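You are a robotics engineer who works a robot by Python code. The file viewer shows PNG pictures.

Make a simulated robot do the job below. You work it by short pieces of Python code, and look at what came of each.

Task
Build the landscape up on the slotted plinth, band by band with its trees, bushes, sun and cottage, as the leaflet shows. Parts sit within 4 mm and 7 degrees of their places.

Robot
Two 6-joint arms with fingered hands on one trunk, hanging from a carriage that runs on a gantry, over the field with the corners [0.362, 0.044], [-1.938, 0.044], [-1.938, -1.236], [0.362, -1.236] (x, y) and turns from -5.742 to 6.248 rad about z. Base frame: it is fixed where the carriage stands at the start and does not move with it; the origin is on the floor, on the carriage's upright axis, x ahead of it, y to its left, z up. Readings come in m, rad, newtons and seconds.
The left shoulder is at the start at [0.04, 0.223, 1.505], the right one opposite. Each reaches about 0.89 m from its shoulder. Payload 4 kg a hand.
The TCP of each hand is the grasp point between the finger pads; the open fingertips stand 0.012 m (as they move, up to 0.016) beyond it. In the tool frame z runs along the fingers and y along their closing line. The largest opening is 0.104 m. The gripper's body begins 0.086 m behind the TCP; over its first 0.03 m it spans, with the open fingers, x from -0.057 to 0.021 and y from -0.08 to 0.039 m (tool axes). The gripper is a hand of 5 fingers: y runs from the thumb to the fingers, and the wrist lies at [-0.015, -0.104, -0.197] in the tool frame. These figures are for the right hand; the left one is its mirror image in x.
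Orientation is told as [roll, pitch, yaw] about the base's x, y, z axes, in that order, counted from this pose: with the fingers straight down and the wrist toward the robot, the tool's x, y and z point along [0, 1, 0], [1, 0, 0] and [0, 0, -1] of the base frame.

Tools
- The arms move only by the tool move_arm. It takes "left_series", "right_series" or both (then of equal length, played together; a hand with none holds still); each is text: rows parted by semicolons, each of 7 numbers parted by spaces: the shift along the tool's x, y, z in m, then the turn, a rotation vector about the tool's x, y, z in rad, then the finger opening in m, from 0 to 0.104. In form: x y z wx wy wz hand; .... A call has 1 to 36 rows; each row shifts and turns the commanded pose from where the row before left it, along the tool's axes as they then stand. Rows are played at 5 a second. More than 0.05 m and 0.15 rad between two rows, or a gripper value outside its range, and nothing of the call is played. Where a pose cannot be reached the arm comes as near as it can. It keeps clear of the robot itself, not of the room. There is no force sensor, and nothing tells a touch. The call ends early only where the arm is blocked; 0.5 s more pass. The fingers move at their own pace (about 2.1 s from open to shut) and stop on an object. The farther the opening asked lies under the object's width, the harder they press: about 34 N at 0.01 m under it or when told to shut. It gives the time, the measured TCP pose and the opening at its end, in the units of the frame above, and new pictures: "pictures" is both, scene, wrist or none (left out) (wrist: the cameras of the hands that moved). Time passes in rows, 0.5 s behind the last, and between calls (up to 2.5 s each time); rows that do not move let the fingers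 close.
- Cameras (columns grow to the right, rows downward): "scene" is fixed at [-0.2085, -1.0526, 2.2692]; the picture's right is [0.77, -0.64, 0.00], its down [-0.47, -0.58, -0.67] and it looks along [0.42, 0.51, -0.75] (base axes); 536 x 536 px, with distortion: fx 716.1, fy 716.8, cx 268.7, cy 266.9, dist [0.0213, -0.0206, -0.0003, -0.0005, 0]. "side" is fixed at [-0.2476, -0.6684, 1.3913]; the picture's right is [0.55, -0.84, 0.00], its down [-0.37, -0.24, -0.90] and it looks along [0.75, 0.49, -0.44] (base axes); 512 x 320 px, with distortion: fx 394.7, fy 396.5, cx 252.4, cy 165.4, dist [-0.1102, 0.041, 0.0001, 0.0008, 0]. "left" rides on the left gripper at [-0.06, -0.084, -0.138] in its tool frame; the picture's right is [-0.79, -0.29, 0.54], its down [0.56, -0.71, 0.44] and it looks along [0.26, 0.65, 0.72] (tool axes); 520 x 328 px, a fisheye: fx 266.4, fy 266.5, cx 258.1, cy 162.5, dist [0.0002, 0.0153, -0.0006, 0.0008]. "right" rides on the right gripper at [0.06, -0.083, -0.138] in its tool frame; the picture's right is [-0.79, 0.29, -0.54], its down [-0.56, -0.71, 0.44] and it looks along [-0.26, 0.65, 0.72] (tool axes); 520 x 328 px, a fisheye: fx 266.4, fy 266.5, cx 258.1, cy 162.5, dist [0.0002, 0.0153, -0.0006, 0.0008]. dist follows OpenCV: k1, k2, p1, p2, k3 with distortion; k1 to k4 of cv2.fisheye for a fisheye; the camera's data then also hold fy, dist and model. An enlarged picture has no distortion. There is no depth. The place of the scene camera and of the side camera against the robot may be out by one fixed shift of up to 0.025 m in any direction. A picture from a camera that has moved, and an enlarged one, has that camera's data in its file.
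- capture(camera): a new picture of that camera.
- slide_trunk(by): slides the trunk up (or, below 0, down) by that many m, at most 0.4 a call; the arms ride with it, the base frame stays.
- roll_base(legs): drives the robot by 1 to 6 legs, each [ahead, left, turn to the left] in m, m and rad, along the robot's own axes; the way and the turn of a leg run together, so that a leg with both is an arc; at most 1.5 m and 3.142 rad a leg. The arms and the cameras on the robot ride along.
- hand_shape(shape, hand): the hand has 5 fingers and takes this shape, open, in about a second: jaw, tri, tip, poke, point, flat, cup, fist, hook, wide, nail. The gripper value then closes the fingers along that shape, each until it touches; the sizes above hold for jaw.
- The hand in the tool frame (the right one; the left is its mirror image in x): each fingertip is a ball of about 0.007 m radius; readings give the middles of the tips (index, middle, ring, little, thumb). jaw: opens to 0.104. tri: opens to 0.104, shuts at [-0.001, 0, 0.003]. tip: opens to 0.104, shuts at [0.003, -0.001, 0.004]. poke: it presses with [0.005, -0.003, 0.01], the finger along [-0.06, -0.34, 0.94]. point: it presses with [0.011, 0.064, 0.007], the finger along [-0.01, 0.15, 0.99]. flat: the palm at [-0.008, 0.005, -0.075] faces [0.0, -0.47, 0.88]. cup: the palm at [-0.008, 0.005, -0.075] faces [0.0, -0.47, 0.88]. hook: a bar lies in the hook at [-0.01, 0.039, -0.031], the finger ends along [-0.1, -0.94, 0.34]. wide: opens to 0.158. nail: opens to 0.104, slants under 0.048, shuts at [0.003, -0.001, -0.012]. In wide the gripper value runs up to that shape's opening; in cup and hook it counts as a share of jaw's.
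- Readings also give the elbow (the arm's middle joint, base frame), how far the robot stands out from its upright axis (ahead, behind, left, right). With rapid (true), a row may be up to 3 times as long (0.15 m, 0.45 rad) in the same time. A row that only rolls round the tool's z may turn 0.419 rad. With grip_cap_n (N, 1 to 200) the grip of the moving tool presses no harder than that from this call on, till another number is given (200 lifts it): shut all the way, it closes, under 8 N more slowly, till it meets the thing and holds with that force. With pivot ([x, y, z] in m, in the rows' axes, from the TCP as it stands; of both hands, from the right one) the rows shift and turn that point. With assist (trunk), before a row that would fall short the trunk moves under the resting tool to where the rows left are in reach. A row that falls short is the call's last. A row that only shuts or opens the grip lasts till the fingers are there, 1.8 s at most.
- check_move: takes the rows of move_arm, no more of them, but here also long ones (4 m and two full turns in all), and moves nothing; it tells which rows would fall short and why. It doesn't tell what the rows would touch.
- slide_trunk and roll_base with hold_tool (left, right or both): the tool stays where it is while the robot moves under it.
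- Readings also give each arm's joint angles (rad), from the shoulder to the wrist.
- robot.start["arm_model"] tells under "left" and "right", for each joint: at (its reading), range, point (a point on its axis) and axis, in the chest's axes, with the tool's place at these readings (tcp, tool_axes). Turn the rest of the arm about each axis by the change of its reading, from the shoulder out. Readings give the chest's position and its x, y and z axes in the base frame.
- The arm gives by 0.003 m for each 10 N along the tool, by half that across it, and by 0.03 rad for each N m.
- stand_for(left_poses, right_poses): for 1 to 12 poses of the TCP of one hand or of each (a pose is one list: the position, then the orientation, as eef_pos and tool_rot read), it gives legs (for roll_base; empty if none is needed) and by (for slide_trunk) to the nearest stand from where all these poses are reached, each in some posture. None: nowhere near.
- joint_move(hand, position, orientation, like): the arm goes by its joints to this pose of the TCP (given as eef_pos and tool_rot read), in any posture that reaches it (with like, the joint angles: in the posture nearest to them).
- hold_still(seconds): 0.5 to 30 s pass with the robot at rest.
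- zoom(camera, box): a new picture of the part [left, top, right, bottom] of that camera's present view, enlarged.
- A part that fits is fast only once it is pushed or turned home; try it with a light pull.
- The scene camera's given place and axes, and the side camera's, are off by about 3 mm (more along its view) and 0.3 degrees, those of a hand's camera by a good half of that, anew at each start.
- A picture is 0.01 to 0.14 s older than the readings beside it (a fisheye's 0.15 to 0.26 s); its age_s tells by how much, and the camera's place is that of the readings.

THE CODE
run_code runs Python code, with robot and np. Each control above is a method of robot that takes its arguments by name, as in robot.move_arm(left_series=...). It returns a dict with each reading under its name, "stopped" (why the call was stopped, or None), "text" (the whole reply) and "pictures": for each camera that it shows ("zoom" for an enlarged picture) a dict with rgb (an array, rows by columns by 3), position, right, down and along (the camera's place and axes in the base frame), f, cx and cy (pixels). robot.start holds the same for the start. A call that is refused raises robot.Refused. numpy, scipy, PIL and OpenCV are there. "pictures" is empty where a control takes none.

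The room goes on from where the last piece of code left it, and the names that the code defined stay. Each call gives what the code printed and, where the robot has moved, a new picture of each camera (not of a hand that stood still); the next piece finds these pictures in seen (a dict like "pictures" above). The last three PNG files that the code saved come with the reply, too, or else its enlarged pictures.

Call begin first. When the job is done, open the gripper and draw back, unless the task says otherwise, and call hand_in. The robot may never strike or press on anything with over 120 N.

Request:
begin()

```text
The code runs in /workdir/runs/start0.
time: 0.0
left_eef_pos: [0.592, 0.424, 1.0822]
left_tool_rot: [-0.001, 0.0, 0.003]
left_opening: 0.1037
left_shape: jaw
left_fingertips: [[-0.0102, 0.0582, 0.0023], [0.0095, 0.059, 0.0047], [0.0311, 0.0585, 0.0009], [0.055, 0.0546, -0.018], [0.0007, -0.0587, 0.0019]]
left_joint angles: [0.38, 0.391, 0.0, 1.473, 0.401, -1.215, -0.038]
left_elbow: [0.1849, 0.3547, 1.2194]
right_eef_pos: [0.3799, -0.4543, 1.0831]
right_tool_rot: [0.0, 0.002, 0.001]
right_opening: 0.1036
right_shape: jaw
right_fingertips: [[0.0112, 0.0581, 0.003], [-0.0102, 0.0591, 0.0048], [-0.0312, 0.0594, 0.0], [-0.0551, 0.0546, -0.0184], [0.0002, -0.0585, 0.0019]]
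right_joint angles: [-0.737, 1.295, 0.0, 2.077, 0.333, -0.583, 1.009]
right_elbow: [-0.0017, -0.5574, 1.4145]
trunk travel left (down, up): [-0.758, 0.042]
robot x, y, heading: [-0.0021, -0.0024, 0.005]
stands out: [0.668, 0.094, 0.487, 0.63]
chest position: [-0.0001, 0.0007, 1.505]
chest axes: [[1.0, 0.0, 0.0], [0.0, 1.0, 0.0], [0.0, 0.0, 1.0]]
at 0 s; pictures: scene, right, left, side
```

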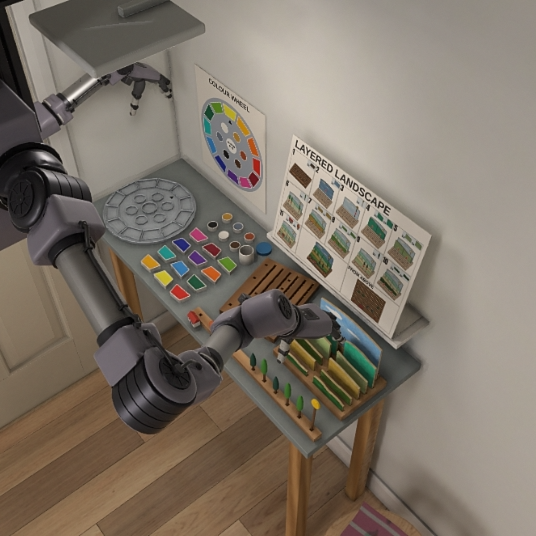

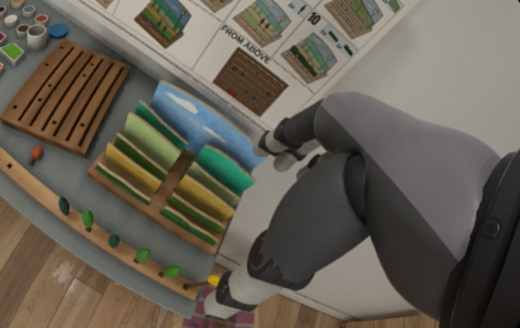

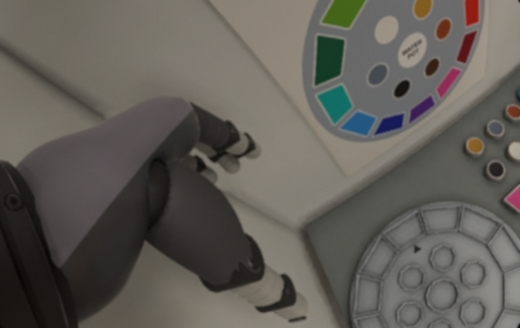

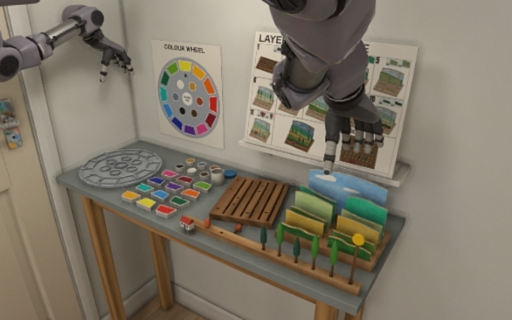

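```python
import json
print(robot.start.keys())
print(json.dumps(robot.start['arm_model'],default=str))
from PIL import Image
r=robot.zoom(camera='scene',box=[270,125,440,345])
print(r['text'])
z=r['pictures']['zoom']; print(z['rgb'].shape, {k:v for k,v in z.items() if k!='rgb'})
Image.fromarray(z['rgb']).save('a.png')
r=robot.zoom(camera='scene',box=[180,245,400,465])
Image.fromarray(r['pictures']['zoom']['rgb']).save('b.png')
r=robot.zoom(camera='side',box=[170,150,410,310])
Image.fromarray(r['pictures']['zoom']['rgb']).save('c.png')
```

```text
dict_keys(['stopped', 'text', 'time', 'left_eef_pos', 'left_tool_rot', 'left_opening', 'left_shape', 'left_fingertips', 'left_joint angles', 'left_elbow', 'right_eef_pos', 'right_tool_rot', 'right_opening', 'right_shape', 'right_fingertips', 'right_joint angles', 'right_elbow', 'trunk travel left (down, up)', 'robot x, y, heading', 'stands out', 'chest position', 'chest axes', 'pictures', 'arm_model'])
{"left": {"at": [0.38066, 0.39078, 0.0, 1.47253, 0.40195, -1.21475, -0.0391], "range": [[-1.15192, 2.96706], [-0.40143, 2.56563], [0.0, 0.0], [0.03491, 2.51327], [-2.86234, 2.86234], [-2.00713, 2.00713], [-3.00197, 3.00197]], "point": [[0.04, 0.1524, 0.0], [0.04, 0.223, 0.0], [0.0755, 0.2623, -0.0886], [0.1863, 0.3541, -0.2841], [0.2885, 0.3693, -0.2829], [0.4877, 0.4396, -0.2244], [0.5208, 0.4397, -0.2683]], "axis": [[0.0, -1.0, 0.0], [0.9284, 0.0, 0.3715], [0.0, 0.0, 0.0], [0.1415, -0.9246, -0.3537], [-0.9577, -0.0374, -0.2855], [0.0322, -0.9992, 0.023], [-0.602, -0.001, 0.7985]], "slides": [false, false, false, false, false, false, false], "tcp": [0.5922, 0.4248, -0.4216], "tool_axes": [[-0.0009, 1.0, 0.0006], [1.0, 0.0009, 0.0003], [0.0003, 0.0006, -1.0]]}, "right": {"at": [-0.73653, 1.29486, 0.0, 2.07659, 0.33336, -0.58346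, 1.0088], "range": [[-1.15192, 2.96706], [-0.40143, 2.56563], [0.0, 0.0], [0.03491, 2.51327], [-2.86234, 2.86234], [-2.00713, 2.00713], [-3.00197, 3.00197]], "point": [[0.04, -0.1523, 0.0], [0.04, -0.223, 0.0], [0.0211, -0.3223, -0.0208], [-0.0006, -0.5541, -0.0898], [0.0783, -0.5335, -0.1534], [0.2753, -0.4689, -0.2244], [0.3084, -0.4689, -0.2683]], "axis": [[0.0, -1.0, 0.0], [-0.7408, 0.0, 0.6717], [0.0, 0.0, 0.0], [0.6463, -0.2725, 0.7127], [0.7367, 0.4662, -0.4898], [0.6758, -0.533, 0.5092], [0.6018, 0.0001, -0.7987]], "slides": [false, false, false, false, false, false, false], "tcp": [0.3797, -0.4539, -0.4217], "tool_axes": [[0.0, 1.0, 0.0001], [1.0, 0.0, 0.0], [0.0, 0.0001, -1.0]]}}
2.44 times; it has an f, cx and cy of its own
(536, 536, 3) {'position': array([-0.2085, -1.0526,  2.2692]), 'right': array([ 0.7721, -0.6354,  0.    ]), 'down': array([-0.4738, -0.5757, -0.6664]), 'along': array([ 0.4235,  0.5146, -0.7456]), 'f': 1747.9, 'cx': 57.5, 'cy': 345.5, 'age_s': 0.085}
at 0 s; pictures: a.png, b.png, c.png
```

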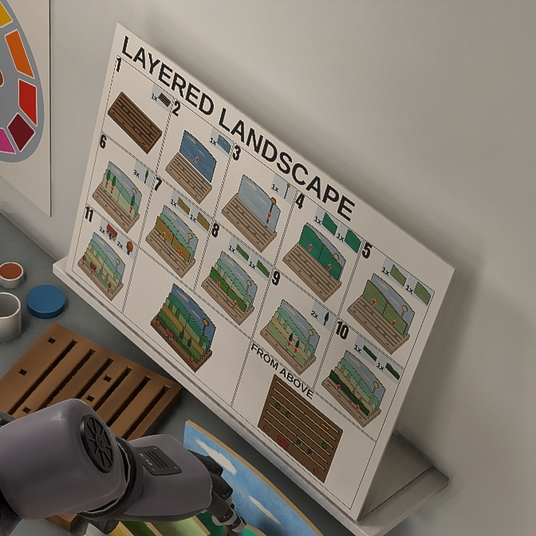

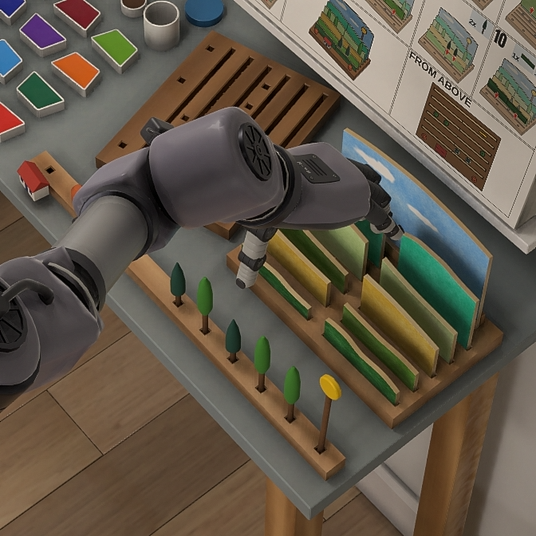

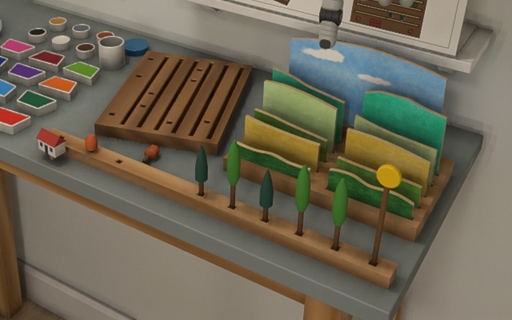

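```python
def zoom(cam,box,name):
    r=robot.zoom(camera=cam,box=box)
    z=r['pictures']['zoom']
    Image.fromarray(z['rgb']).save(name)
    return z
za=zoom('side',[175,195,260,248],'a.png')
zb=zoom('side',[205,170,300,230],'b.png')
zc=zoom('side',[270,160,400,280],'c.png')
print(za['rgb'].shape, {k:v for k,v in za.items() if k!='rgb'})
for k,v in robot.start['pictures'].items(): print(k,{a:b for a,b in v.items() if a!='rgb'})
```

```text
(320, 512, 3) {'position': array([-0.2476, -0.6684,  1.3913]), 'right': array([ 0.5468, -0.8373,  0.    ]), 'down': array([-0.3658, -0.2389, -0.8995]), 'along': array([ 0.7531,  0.4919, -0.4369]), 'f': 2355.5, 'cx': 466.4, 'cy': -175.6, 'age_s': 0.059}
scene {'position': array([-0.2085, -1.0526,  2.2692]), 'right': array([ 0.7721, -0.6354,  0.    ]), 'down': array([-0.4738, -0.5757, -0.6664]), 'along': array([ 0.4235,  0.5146, -0.7456]), 'f': 716.1, 'cx': 268.7, 'cy': 266.9, 'fy': 716.8, 'dist': array([ 0.0213, -0.0206, -0.0003, -0.0005,  0.    ]), 'model': 'radial', 'age_s': 0.085}
right {'position': array([ 0.2958, -0.3928,  1.2205]), 'right': array([ 0.2896, -0.788 ,  0.5434]), 'down': array([-0.7062, -0.5591, -0.4344]), 'along': array([ 0.6462, -0.2579, -0.7183]), 'f': 266.4, 'cx': 258.1, 'cy': 162.5, 'fy': 266.5, 'dist': array([ 0.0002,  0.0153, -0.0006,  0.0008]), 'model': 'fisheye', 'age_s': 0.223}
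left {'position': array([0.5095, 0.365 , 1.2226]), 'right': array([-0.2873, -0.789 , -0.5431]), 'down': array([-0.7066,  0.5574, -0.4361]), 'along': array([ 0.6468,  0.2584, -0.7176]), 'f': 266.4, 'cx': 258.1, 'cy': 162.5, 'fy': 266.5, 'dist': array([ 0.0002,  0.0153, -0.0006,  0.0008]), 'model': 'fisheye', 'age_s': 0.238}
side {'position': array([-0.2476, -0.6684,  1.3913]), 'right': array([ 0.5468, -0.8373,  0.    ]), 'down': array([-0.3658, -0.2389, -0.8995]), 'along': array([ 0.7531,  0.4919, -0.4369]), 'f': 394.7, 'cx': 252.4, 'cy': 165.4, 'fy': 396.5, 'dist': array([-1.102e-01,  4.100e-02,  1.000e-04,  8.000e-04,  0.000e+00]), 'model': 'radial', 'age_s': 0.059}
at 0 s; pictures: a.png, b.png, c.png
```

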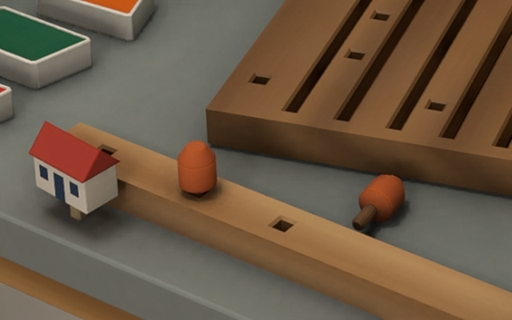

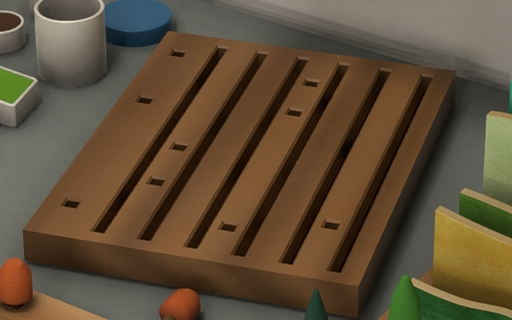

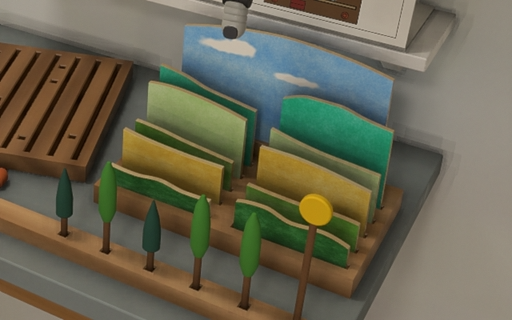

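```python
import cv2
from scipy.spatial.transform import Rotation as Rot
np.set_printoptions(precision=4,suppress=True,linewidth=150)
R0=np.array([[0,1,0],[1,0,0],[0,0,-1.]]).T
def rpy2R(rpy): return Rot.from_euler('xyz',rpy).as_matrix()@R0
def R2rpy(R): return Rot.from_matrix(R@R0.T).as_euler('xyz')
def camR(c):
    M=np.array([c['right'],c['down'],c['along']],float).T
    U,S,Vt=np.linalg.svd(M); return U@Vt
def Kof(c): return np.array([[c['f'],0,c['cx']],[0,c.get('fy',c['f']),c['cy']],[0,0,1.]])
def ray(c,uv):
    p=np.array([[uv]],float); m=c.get('model')
    if m=='fisheye': n=cv2.fisheye.undistortPoints(p,Kof(c),np.array(c['dist'],float))[0,0]
    elif m=='radial': n=cv2.undistortPoints(p,Kof(c),np.array(c['dist'],float))[0,0]
    else: n=np.array([(uv[0]-c['cx'])/c['f'],(uv[1]-c['cy'])/c['f']])
    d=camR(c)@np.array([n[0],n[1],1.]); return np.array(c['position'],float),d/np.linalg.norm(d)
def proj(c,P):
    P=np.atleast_2d(np.array(P,float)); q=(P-np.array(c['position']))@camR(c); m=c.get('model')
    if m=='fisheye': uv=cv2.fisheye.projectPoints(q[None],np.zeros(3),np.zeros(3),Kof(c),np.array(c['dist'],float))[0][0]
    elif m=='radial': uv=cv2.projectPoints(q,np.zeros(3),np.zeros(3),Kof(c),np.array(c['dist'],float))[0][:,0]
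    else: uv=np.c_[c['cx']+c['f']*q[:,0]/q[:,2],c['cy']+c['f']*q[:,1]/q[:,2]]
    return uv
def onz(c,uv,z):
    o,d=ray(c,uv); return o+d*(z-o[2])/d[2]
def tri(obs):
    A=np.zeros((3,3));b=np.zeros(3);rs=[]
    for c,uv in obs:
        o,d=ray(c,uv);M=np.eye(3)-np.outer(d,d);A+=M;b+=M@o;rs.append((o,M))
    P=np.linalg.solve(A,b); return P,[round(float(np.linalg.norm(M@(P-o))),4) for o,M in rs]
S0=robot.start['pictures']
zs=zoom('scene',[180,245,400,465],'a.png')
zd=zoom('side',[170,150,410,310],'b.png')
print('sun',tri([(zs,(331,387)),(zd,(389,176))]))
print('plinth far left corner',tri([(zs,(216,31)),(zd,(143,53))]))
print('plinth far right corner',tri([(zs,(340,96)),(zd,(253,68))]))
print('plinth near left corner',tri([(zs,(96,160)),(zd,(96,119))]))
print('table near right corner',tri([(zs,(309,510)),(zd,(392,316))]))
print('sky left top',tri([(zs,(344,129)),(zd,(290,39))]))
print('sky right top',tri([(zs,(492,255)),(zd,(445,73))]))
print('tree1 top',tri([(zs,(178,262)),(zd,(202,146))]))
print('holder hole',tri([(zs,(50,169)),(zd,(66,137))]))
```

```text
sun (array([ 0.3766, -0.5019,  0.9375]), [0.0025, 0.0025])
plinth far left corner (array([ 0.6365, -0.0234,  0.8194]), [0.0019, 0.0019])
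plinth far right corner (array([ 0.6733, -0.1964,  0.8301]), [0.0038, 0.0038])
plinth near left corner (array([ 0.4099, -0.1071,  0.8464]), [0.0012, 0.0012])
table near right corner (array([ 0.3282, -0.5355,  0.8166]), [0.0042, 0.0042])
sky left top (array([ 0.5762, -0.2986,  0.947 ]), [0.0023, 0.0023])
sky right top (array([ 0.5746, -0.4983,  0.9571]), [0.0003, 0.0003])
tree1 top (array([ 0.3755, -0.289 ,  0.893 ]), [0.0028, 0.0028])
holder hole (array([ 0.3735, -0.0804,  0.8309]), [0.0055, 0.0055])
at 0 s; pictures: a.png, b.png
```

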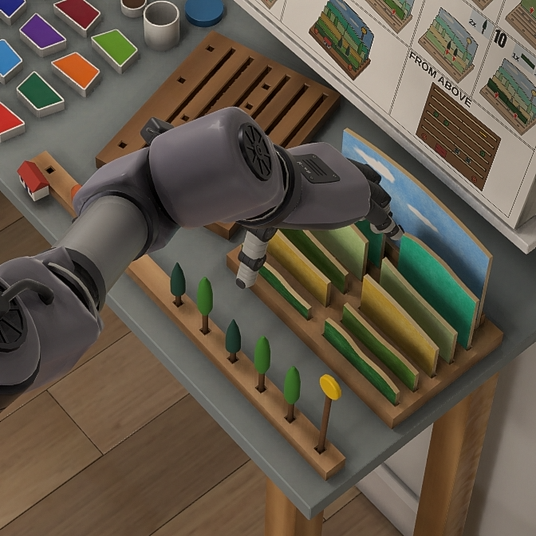

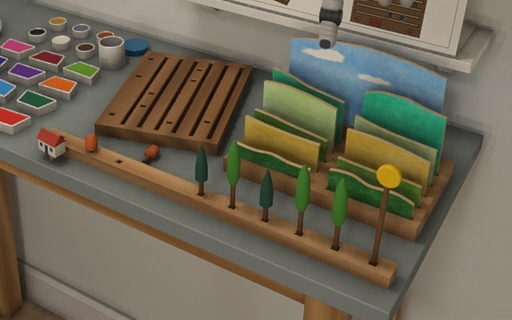

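```python
sc,sd=S0['scene'],S0['side']
for n,a,b in [('TL',(295,136),(256,32)),('TR',(432,235),(418,46)),('BL',(272,237),(245,141)),('BR',(394,341),(393,180))]:
    print(n,tri([(sc,a),(sd,b)]))
st=dict(robot.start)
def upd(r):
    for k,v in r.items():
        if k not in('pictures',): st[k]=v
    if r.get('stopped'): print('STOPPED:',r['stopped'])
    return r
def pose(h): return np.array(st[h+'_eef_pos'],float),rpy2R(st[h+'_tool_rot'])
grip={'left':0.104,'right':0.104}
def mkrows(p,R,p1,R1,g,step=0.03,astep=0.12,g0=None,nmin=1):
    rv=Rot.from_matrix(R.T@R1).as_rotvec(); d=p1-p
    n=max(nmin,int(np.ceil(np.linalg.norm(d)/step)),int(np.ceil(np.linalg.norm(rv)/astep)))
    rows=[];Rc=R.copy()
    for i in range(n):
        gg=g if g0 is None else g0+(g-g0)*(i+1)/n
        rows.append(list(Rc.T@d/n)+list(rv/n)+[gg]); Rc=Rc@Rot.from_rotvec(rv/n).as_matrix()
    return rows
def txt(rows): return '; '.join(' '.join('%.6f'%x for x in r) for r in rows)
def play(h,rows,**kw):
    r=None
    for i in range(0,len(rows),36):
        r=upd(robot.move_arm(**{h+'_series':txt(rows[i:i+36])},**kw))
        if r.get('stopped'): break
    grip[h]=rows[-1][6]
    return r
def goto(h,p1,R1=None,g=None,step=0.03,astep=0.12,show=True,**kw):
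    p,R=pose(h); R1=R if R1 is None else R1; g=grip[h] if g is None else g
    p1=np.array(p1,float)
    r=play(h,mkrows(p,R,p1,R1,g,step,astep),**kw)
    p,R=pose(h)
    if show: print(h,'at',p,'err',np.round((p-p1)*1000,1),'rot err deg',np.round(np.degrees(Rot.from_matrix(R@R1.T).as_rotvec()),2),'open',st[h+'_opening'])
    return r
def check(h,pts):
    p,R=pose(h);rows=[]
    for p1,R1 in pts:
        rows+=mkrows(p,R,np.array(p1,float),R1,grip[h],step=9,astep=9);p,R=np.array(p1,float),R1
    r=robot.check_move(**{h+'_series':txt(rows)}); return r['text']
c=S0['right'];p,R=pose('right')
camoff={};camrot={}
for h in('left','right'):
    c=S0[h];p,R=pose(h);camoff[h]=R.T@(c['position']-p);camrot[h]=R.T@camR(c);print(camoff[h]);print(camrot[h].T)
print(check('right',[([0.45,-0.35,1.12],rpy2R([0,-0.5,0.3]))]))
```

```text
TL (array([ 0.6653, -0.084 ,  1.2562]), [0.0005, 0.0005])
TR (array([ 0.6652, -0.4973,  1.2606]), [0.0015, 0.0015])
BL (array([ 0.6014, -0.0856,  0.9687]), [0.0031, 0.0031])
BR (array([ 0.6093, -0.5018,  0.9615]), [0.0013, 0.0013])
[-0.0589 -0.0827 -0.1403]
[[-0.7876 -0.2896  0.5439]
 [ 0.5599 -0.7048  0.4355]
 [ 0.2572  0.6475  0.7173]]
[ 0.0616 -0.0843 -0.1372]
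[[-0.7882  0.2877 -0.544 ]
 [-0.5584 -0.7058  0.4359]
 [-0.2586  0.6473  0.717 ]]
every row is in reach
right fingertips at the last pose, as now bent (base frame): [[0.497, -0.324, 1.145], [0.504, -0.343, 1.145], [0.508, -0.364, 1.149], [0.504, -0.391, 1.162], [0.401, -0.365, 1.09]]
at 0 s; pictures: scene, side
```

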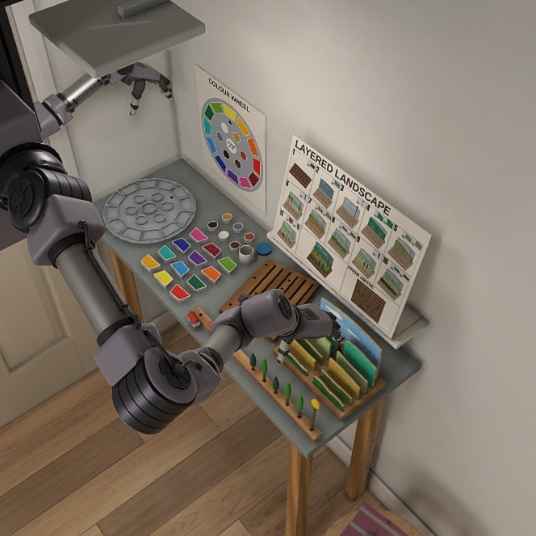

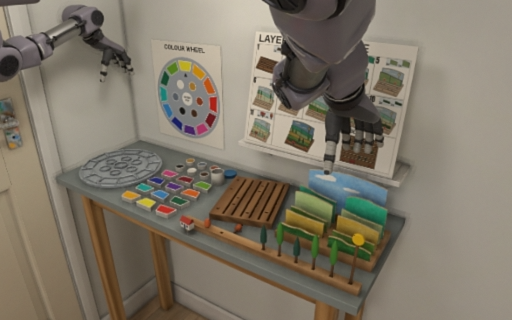

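```python
r=goto('right',[0.42,-0.40,1.15],rpy2R([0,-0.65,0.0]),pictures='wrist')
print(r['text'])
```

```text
right at [ 0.3834 -0.4479  1.0877] err [-36.6 -47.9 -62.3] rot err deg [ 0.29 34.43  0.04] open 0.104
time: 0.7
left_eef_pos: [0.592, 0.424, 1.0822]
left_tool_rot: [-0.001, 0.0, 0.002]
left_opening: 0.1037
left_shape: jaw
left_fingertips: [[-0.0102, 0.0582, 0.0023], [0.0095, 0.059, 0.0047], [0.0311, 0.0585, 0.0009], [0.055, 0.0546, -0.018], [0.0007, -0.0587, 0.0019]]
left_joint angles: [0.38, 0.391, 0.0, 1.471, 0.401, -1.215, -0.04]
left_elbow: [0.1849, 0.3547, 1.2194]
right_eef_pos: [0.3834, -0.4479, 1.0877]
right_tool_rot: [0.005, -0.049, -0.001]
right_opening: 0.104
right_shape: jaw
right_fingertips: [[0.0112, 0.0581, 0.003], [-0.0102, 0.0591, 0.0048], [-0.0312, 0.0594, 0.0], [-0.0551, 0.0546, -0.0184], [0.0002, -0.0585, 0.0019]]
right_joint angles: [-0.824, 1.374, 0.0, 2.053, 0.11, -0.492, 1.279]
right_elbow: [0.0136, -0.5587, 1.4361]
right hand out of reach, approached as far as the arm can: row 1 (row 1: the arm can't take that pose from this posture; short by 0.008 m and 0.052 rad)
right joints allow a turn about the tool's z of: [0.0, 0.0]
trunk travel left (down, up): [-0.758, 0.042]
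robot x, y, heading: [-0.0021, -0.0024, 0.005]
stands out: [0.668, 0.094, 0.487, 0.633]
chest position: [-0.0001, 0.0007, 1.5051]
chest axes: [[1.0, 0.0, 0.0], [0.0, 1.0, 0.0], [0.0, 0.0, 1.0]]
at 1 s; pictures: scene, right, side
```

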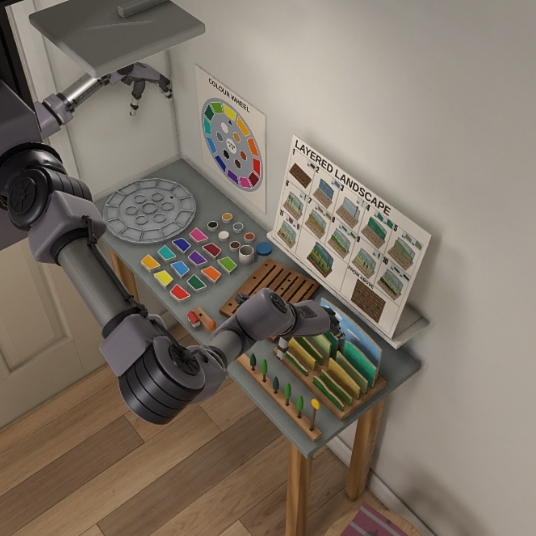

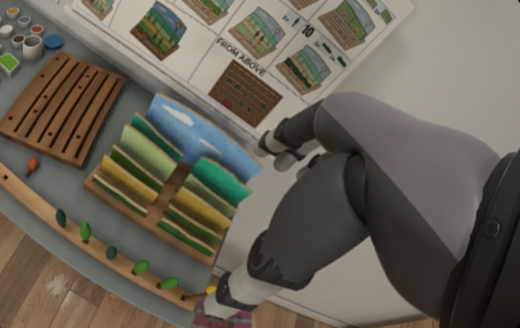

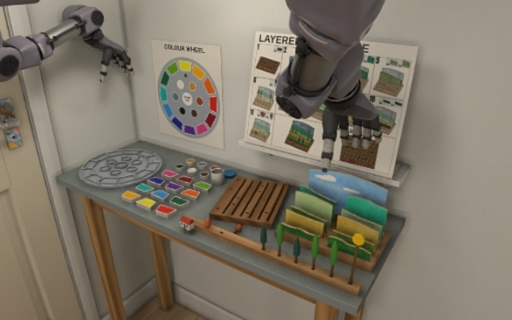

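```python
AM=robot.start['arm_model']
JI=[0,1,3,4,5,6]
def _rot(a,t):
    K=np.array([[0,-a[2],a[1]],[a[2],0,-a[0]],[-a[1],a[0],0]]);return np.eye(3)+np.sin(t)*K+(1-np.cos(t))*K@K
MD={}
for h in AM:
    m=AM[h];ax=np.array(m['axis'],float);
    for i in JI: ax[i]/=np.linalg.norm(ax[i])
    U,S,Vt=np.linalg.svd(np.array(m['tool_axes'],float).T)
    MD[h]=dict(at=np.array(m['at']),ax=ax,pt=np.array(m['point'],float),tcp=np.array(m['tcp']),R=U@Vt,rng=np.array(m['range']))
def fk(h,q):
    m=MD[h];R=np.eye(3);t=np.zeros(3);axs=[];pts=[]
    for i in JI:
        axs.append(R@m['ax'][i]);pts.append(R@m['pt'][i]+t)
        Ri=_rot(m['ax'][i],q[i]-m['at'][i]);t=R@(m['pt'][i]-Ri@m['pt'][i])+t;R=R@Ri
    p=R@m['tcp']+t
    J=np.array([np.r_[np.cross(a,p-o),a] for a,o in zip(axs,pts)]).T
    return p,R@m['R'],J,np.array(pts)
def chest(): return np.array(st['chest position'],float),np.array(st['chest axes'],float).T
def mkchest(x,y,th,z): return np.array([x,y,z]),Rot.from_euler('z',th).as_matrix()
def ik(h,p,R,q0,ch=None,it=60):
    cp,cR=chest() if ch is None else ch
    pc=cR.T@(np.array(p)-cp);Rc=cR.T@R;q=np.array(q0,float);m=MD[h]
    for k in range(it):
        pp,RR,J,pts=fk(h,q);e=np.r_[pc-pp,0.3*Rot.from_matrix(Rc@RR.T).as_rotvec()]
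        if np.linalg.norm(e)<1e-4:break
        Jw=J.copy();Jw[3:]*=0.3
        dq=Jw.T@np.linalg.solve(Jw@Jw.T+2e-4*np.eye(6),e);dq*=min(1,0.4/np.abs(dq).max())
        q[JI]+=dq;q=np.clip(q,m['rng'][:,0],m['rng'][:,1])
    Jw=J.copy();Jw[3:]*=0.3
    marg=np.min(np.minimum(q-m['rng'][:,0],m['rng'][:,1]-q)[JI])
    return dict(q=q,err=np.linalg.norm(e),sv=np.linalg.svd(Jw)[1][-1],marg=marg,pts=pts@cR.T+cp,det=np.linalg.det(Jw))
def allik(h,p,R,ch=None,n=25):
    rs=np.random.RandomState(0);out=[];m=MD[h]
    for k in range(n):
        s=ik(h,p,R,rs.uniform(m['rng'][:,0],m['rng'][:,1]),ch,it=80)
        if s['err']<1e-3 and not any(np.abs(s['q']-o['q']).max()<0.05 for o in out): out.append(s)
    return out
q=np.array(st['right_joint angles']);p,R,J,pts=fk('right',q);print(p+chest()[0],R2rpy(R),st['right_eef_pos'])
p,R=pose('right')
for s in allik('right',p,R): print(s['q'],round(s['sv'],4),round(s['marg'],2),s['pts'][2],round(s['det'],5))
print()
for s in allik('right',[0.42,-0.40,1.15],rpy2R([0,-0.65,0.0])): print(s['q'],round(s['sv'],4),round(s['marg'],2),s['pts'][2],round(s['det'],5))
p,R=pose('left')
print()
for s in allik('left',p,R): print(s['q'],round(s['sv'],4),round(s['marg'],2),s['pts'][2],round(s['det'],5))
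```

```text
[ 0.3831 -0.448   1.0879] [ 0.0038 -0.0487  0.0001] [0.3834, -0.4479, 1.0877]
[-0.768   1.303   0.      2.0719  0.2067 -0.5361  1.1271] 0.0052 0.38 [-0.0016 -0.5542  1.4186] -2e-05
[-0.6768  1.6572  0.      1.9113 -2.5728  0.3743 -2.015 ] 0.0085 0.29 [ 0.0821 -0.5651  1.5093] 3e-05
[-0.8402  1.3951  0.      2.0453  0.0777 -0.4787  1.3298] 0.0033 0.31 [ 0.0153 -0.5611  1.4424] 1e-05

[-0.7428  1.1131  0.      1.9432 -1.2397 -0.442   2.2738] 0.0295 0.41 [-0.0407 -0.531   1.3726] -8e-05
[-0.7904  1.5143  0.      2.2869  2.4119  0.8302 -1.0929] 0.0286 0.23 [ 0.0473 -0.5659  1.4699] 0.0001

[ 0.397   0.623   0.      1.2382 -2.4362  1.0589  2.9238] 0.1069 0.08 [0.1759 0.4245 1.2591] -0.00092
[ 0.3793  0.3872  0.      1.4721  0.399  -1.2132 -0.0373] 0.1317 0.79 [0.186  0.3537 1.2204] 0.00092
at 1 s; pictures: none, as the robot has not moved
```

```python
ch0=mkchest(0,0,0,0)
qL0=np.array(robot.start['left_joint angles'])
for yaw in (0,-0.6,-1.26):
  for dz in(-0.42,-0.55):
    print('left yaw',yaw,'dz',dz,' cols y=-0.1..0.5')
    for x in (0.35,0.45,0.55,0.65,0.75):
        row=[]
        for y in(-0.1,0.0,0.1,0.2,0.3,0.4,0.5):
            s=ik('left',[x,y,dz],rpy2R([0,0,yaw]),qL0,ch0,it=100)
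            row.append('%.3f/%.1f'%(s['sv'],s['marg']) if s['err']<1e-3 else '   --    ')
        print(x,' '.join(row))
r=upd(robot.roll_base(legs=[[-0.3,0,0]]))
print(r['text'])
```

```text
left yaw 0 dz -0.42  cols y=-0.1..0.5
0.35    --        --        --        --     0.071/0.1 0.024/0.3    --    
0.45    --        --        --     0.109/0.1 0.101/0.4 0.089/0.5 0.071/0.7
0.55    --        --        --     0.135/0.2 0.134/0.5 0.130/0.7 0.112/0.9
0.65    --        --     0.120/0.0 0.134/0.2 0.134/0.5 0.114/0.7 0.077/0.8
0.75    --        --     0.022/0.1 0.048/0.3 0.037/0.4    --        --    
left yaw 0 dz -0.55  cols y=-0.1..0.5
0.35    --        --        --     0.122/0.1 0.124/0.5 0.118/0.6 0.078/0.7
0.45    --        --        --     0.125/0.2 0.132/0.5 0.123/0.8 0.096/1.0
0.55    --        --     0.101/0.0 0.121/0.2 0.132/0.5 0.118/0.7 0.085/0.9
0.65    --     0.025/0.0 0.066/0.1 0.086/0.3 0.086/0.5 0.055/0.6    --    
0.75    --        --        --        --        --        --        --    
left yaw -0.6 dz -0.42  cols y=-0.1..0.5
0.35    --        --        --     0.072/0.1 0.059/0.2    --        --    
0.45    --        --        --     0.100/0.4 0.095/0.4 0.085/0.6 0.071/0.8
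0.55    --        --     0.137/0.1 0.135/0.4 0.133/0.6 0.116/0.7 0.085/0.7
0.65    --        --     0.121/0.2 0.120/0.4 0.105/0.6 0.073/0.7    --    
0.75    --        --        --        --        --        --        --    
left yaw -0.6 dz -0.55  cols y=-0.1..0.5
0.35    --        --        --     0.117/0.4 0.109/0.5 0.092/0.7 0.074/0.8
0.45    --        --     0.136/0.1 0.133/0.4 0.125/0.7 0.109/0.9 0.084/1.0
0.55    --        --     0.139/0.2 0.134/0.4 0.117/0.6 0.089/0.8 0.035/0.6
0.65    --     0.024/0.1 0.063/0.2 0.064/0.4 0.038/0.6    --        --    
0.75    --        --        --        --        --        --        --    
left yaw -1.26 dz -0.42  cols y=-0.1..0.5
0.35    --        --     0.075/0.0 0.074/0.2 0.068/0.3 0.045/0.5 0.041/0.8
0.45    --        --     0.107/0.1 0.108/0.2 0.108/0.4 0.094/0.5 0.075/0.4
0.55    --        --     0.138/0.2 0.133/0.3 0.111/0.3 0.082/0.3 0.022/0.3
0.65    --     0.055/0.1 0.070/0.3 0.063/0.5 0.030/0.5    --        --    
0.75    --        --        --        --        --        --        --    
left yaw -1.26 dz -0.55  cols y=-0.1..0.5
0.35    --        --     0.120/0.1 0.118/0.5 0.117/0.6 0.103/0.7 0.078/0.7
0.45    --        --     0.140/0.2 0.140/0.5 0.122/0.5 0.092/0.6 0.044/0.5
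0.55    --     0.089/0.1 0.100/0.3 0.094/0.5 0.071/0.6    --        --    
0.65    --        --        --        --        --        --        --    
0.75    --        --        --        --        --        --        --    
time: 2.9
left_eef_pos: [0.2879, 0.4259, 1.0847]
left_tool_rot: [-0.001, 0.0, 0.003]
left_opening: 0.1036
left_shape: jaw
left_fingertips: [[-0.0102, 0.0582, 0.0023], [0.0095, 0.059, 0.0047], [0.0311, 0.0585, 0.0009], [0.055, 0.0546, -0.018], [0.0007, -0.0587, 0.0019]]
left_joint angles: [0.38, 0.391, 0.0, 1.473, 0.401, -1.215, -0.038]
left_elbow: [-0.1157, 0.3541, 1.2226]
right_eef_pos: [0.0816, -0.4491, 1.089]
right_tool_rot: [0.001, -0.055, 0.001]
right_opening: 0.104
right_shape: jaw
right_fingertips: [[0.0112, 0.0581, 0.003], [-0.0102, 0.0591, 0.0048], [-0.0312, 0.0594, 0.0], [-0.0551, 0.0546, -0.0184], [0.0002, -0.0585, 0.0019]]
right_joint angles: [-0.824, 1.368, 0.0, 2.054, 0.096, -0.494, 1.285]
right_elbow: [-0.2947, -0.5609, 1.4348]
trunk travel left (down, up): [-0.758, 0.042]
robot x, y, heading: [-0.3024, -0.0024, 0.003]
stands out: [0.668, 0.094, 0.487, 0.633]
chest position: [-0.3025, -0.0006, 1.5036]
chest axes: [[1.0, 0.0, 0.0], [0.0, 1.0, 0.0], [0.0, 0.0, 1.0]]
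at 3 s; pictures: scene, right, left, side
```

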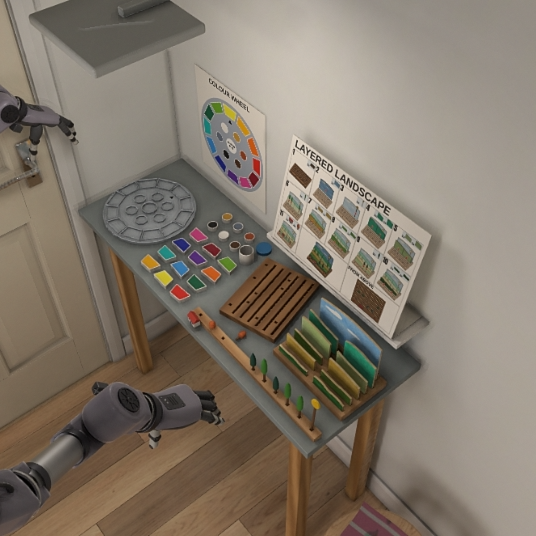

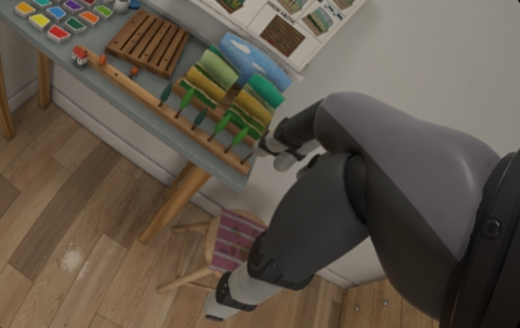

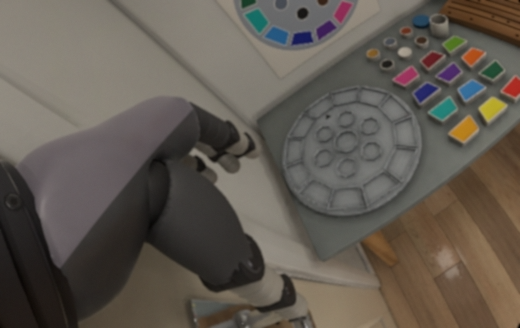

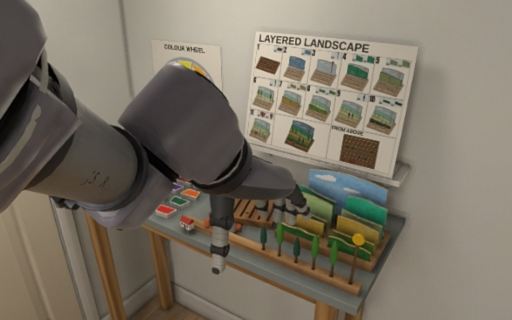

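```python
def zoomup(cam,box,name,k=2):
    r=robot.zoom(camera=cam,box=box);z=r['pictures']['zoom']
    im=Image.fromarray(z['rgb']);im.resize((im.width*k,im.height*k),Image.LANCZOS).save(name);return z
zoomup('side',[250,40,340,96],'a.png');zoomup('side',[325,48,415,104],'b.png');zoomup('side',[318,120,404,174],'c.png')
```

```text
at 3 s; pictures: a.png, b.png, c.png
```

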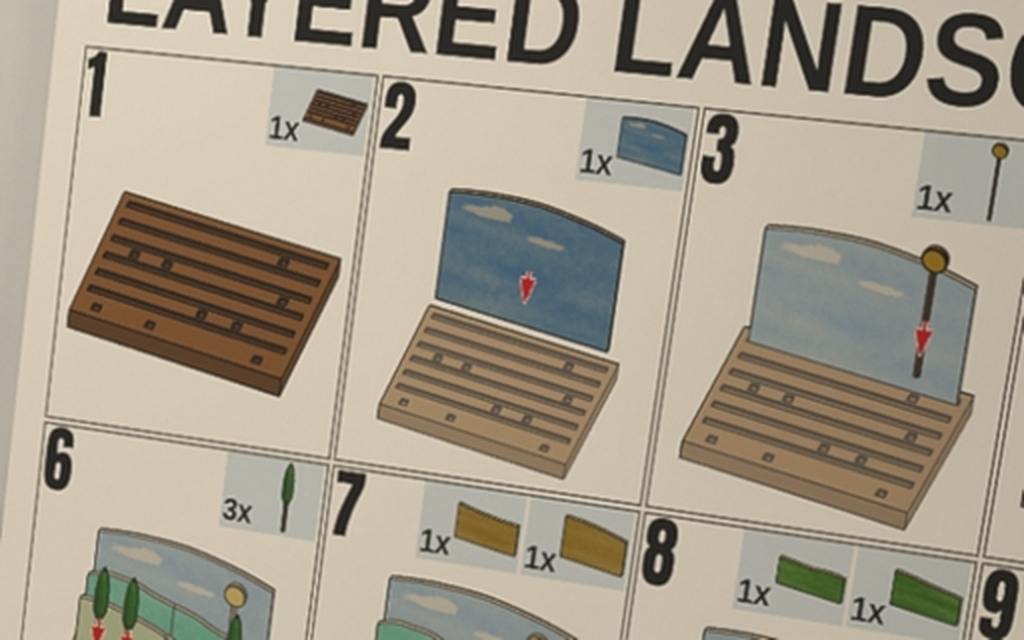

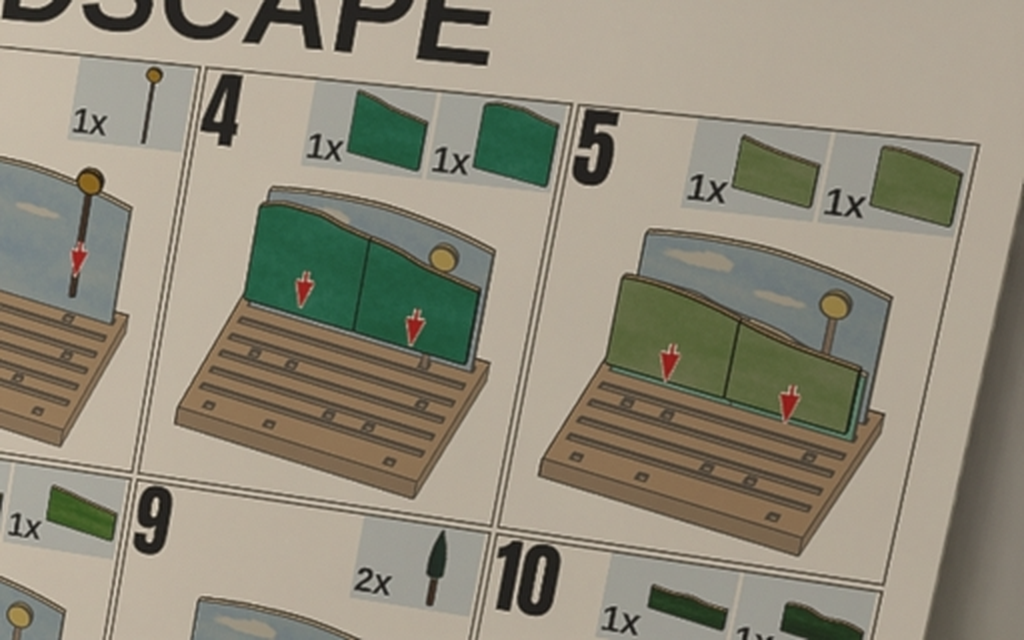

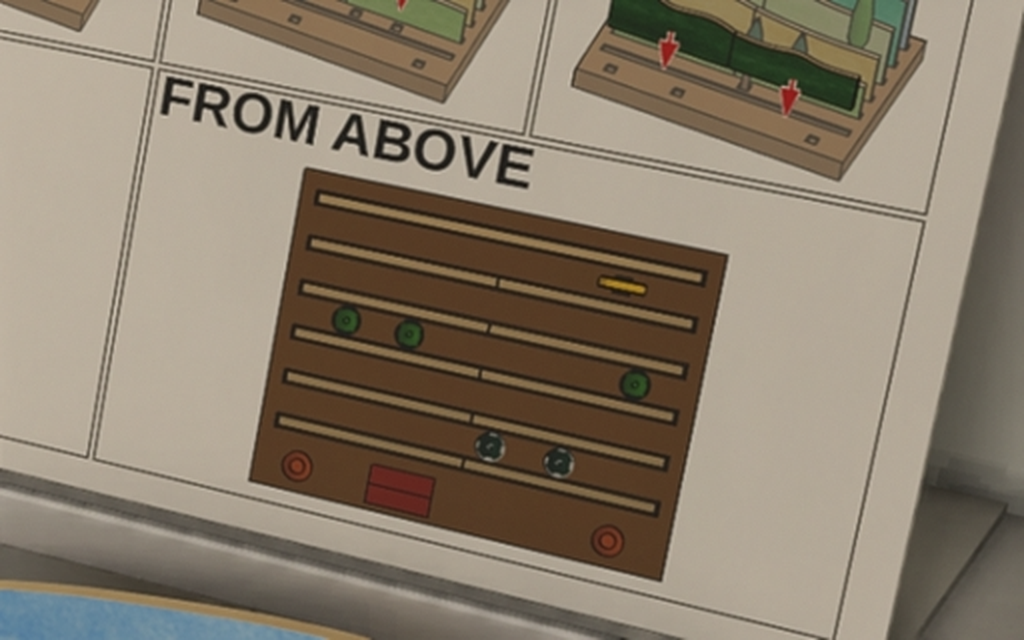

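```python
zoomup('side',[248,72,338,128],'a.png');zoomup('side',[322,84,408,138],'b.png');zoomup('side',[243,103,333,159],'c.png')
```

```text
at 3 s; pictures: a.png, b.png, c.png
```

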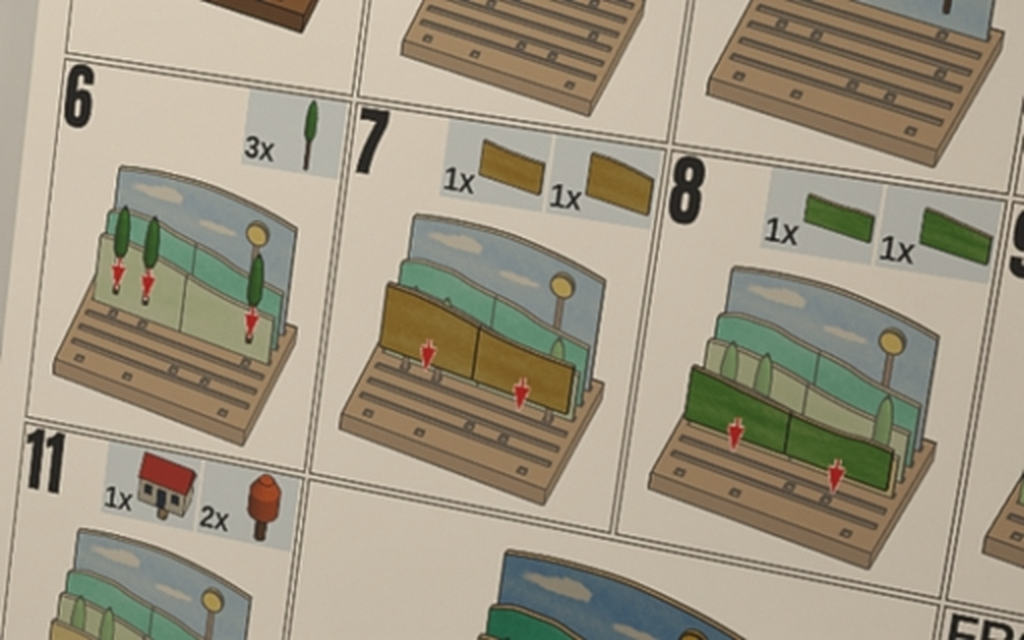

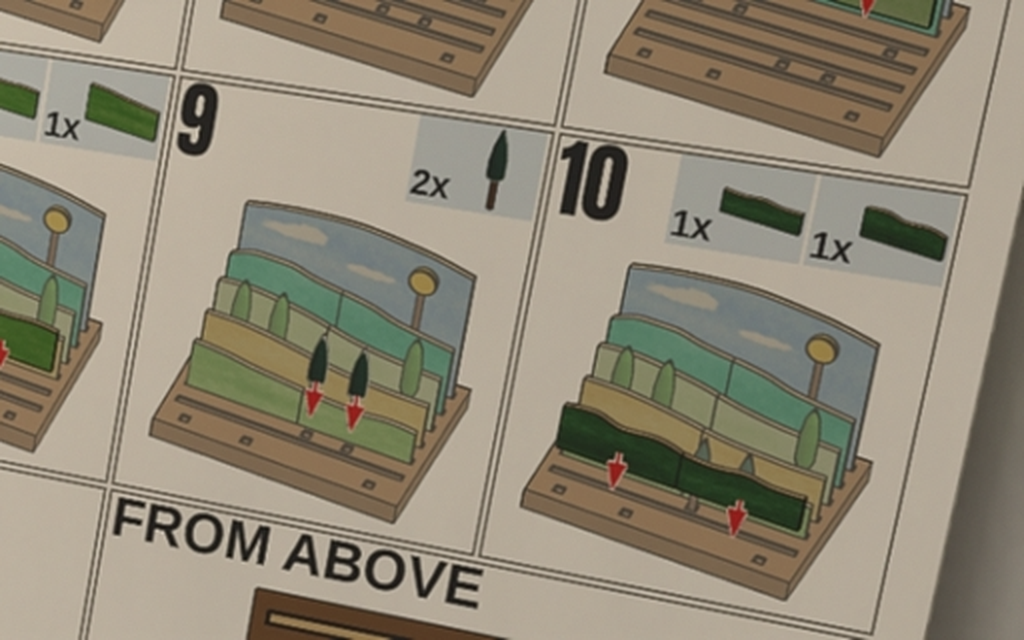

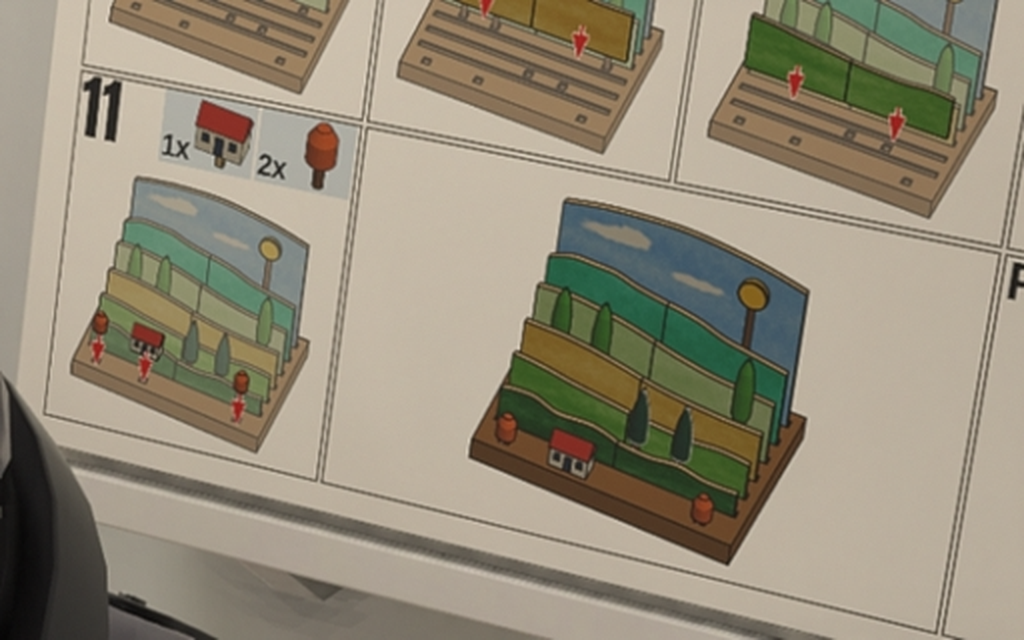

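```python
zP=zoomup('scene',[215,248,325,358],'a.png');zR=zoomup('scene',[268,290,398,420],'b.png');zH=zoomup('scene',[175,285,265,375],'c.png')
```

```text
at 3 s; pictures: a.png, b.png, c.png
```

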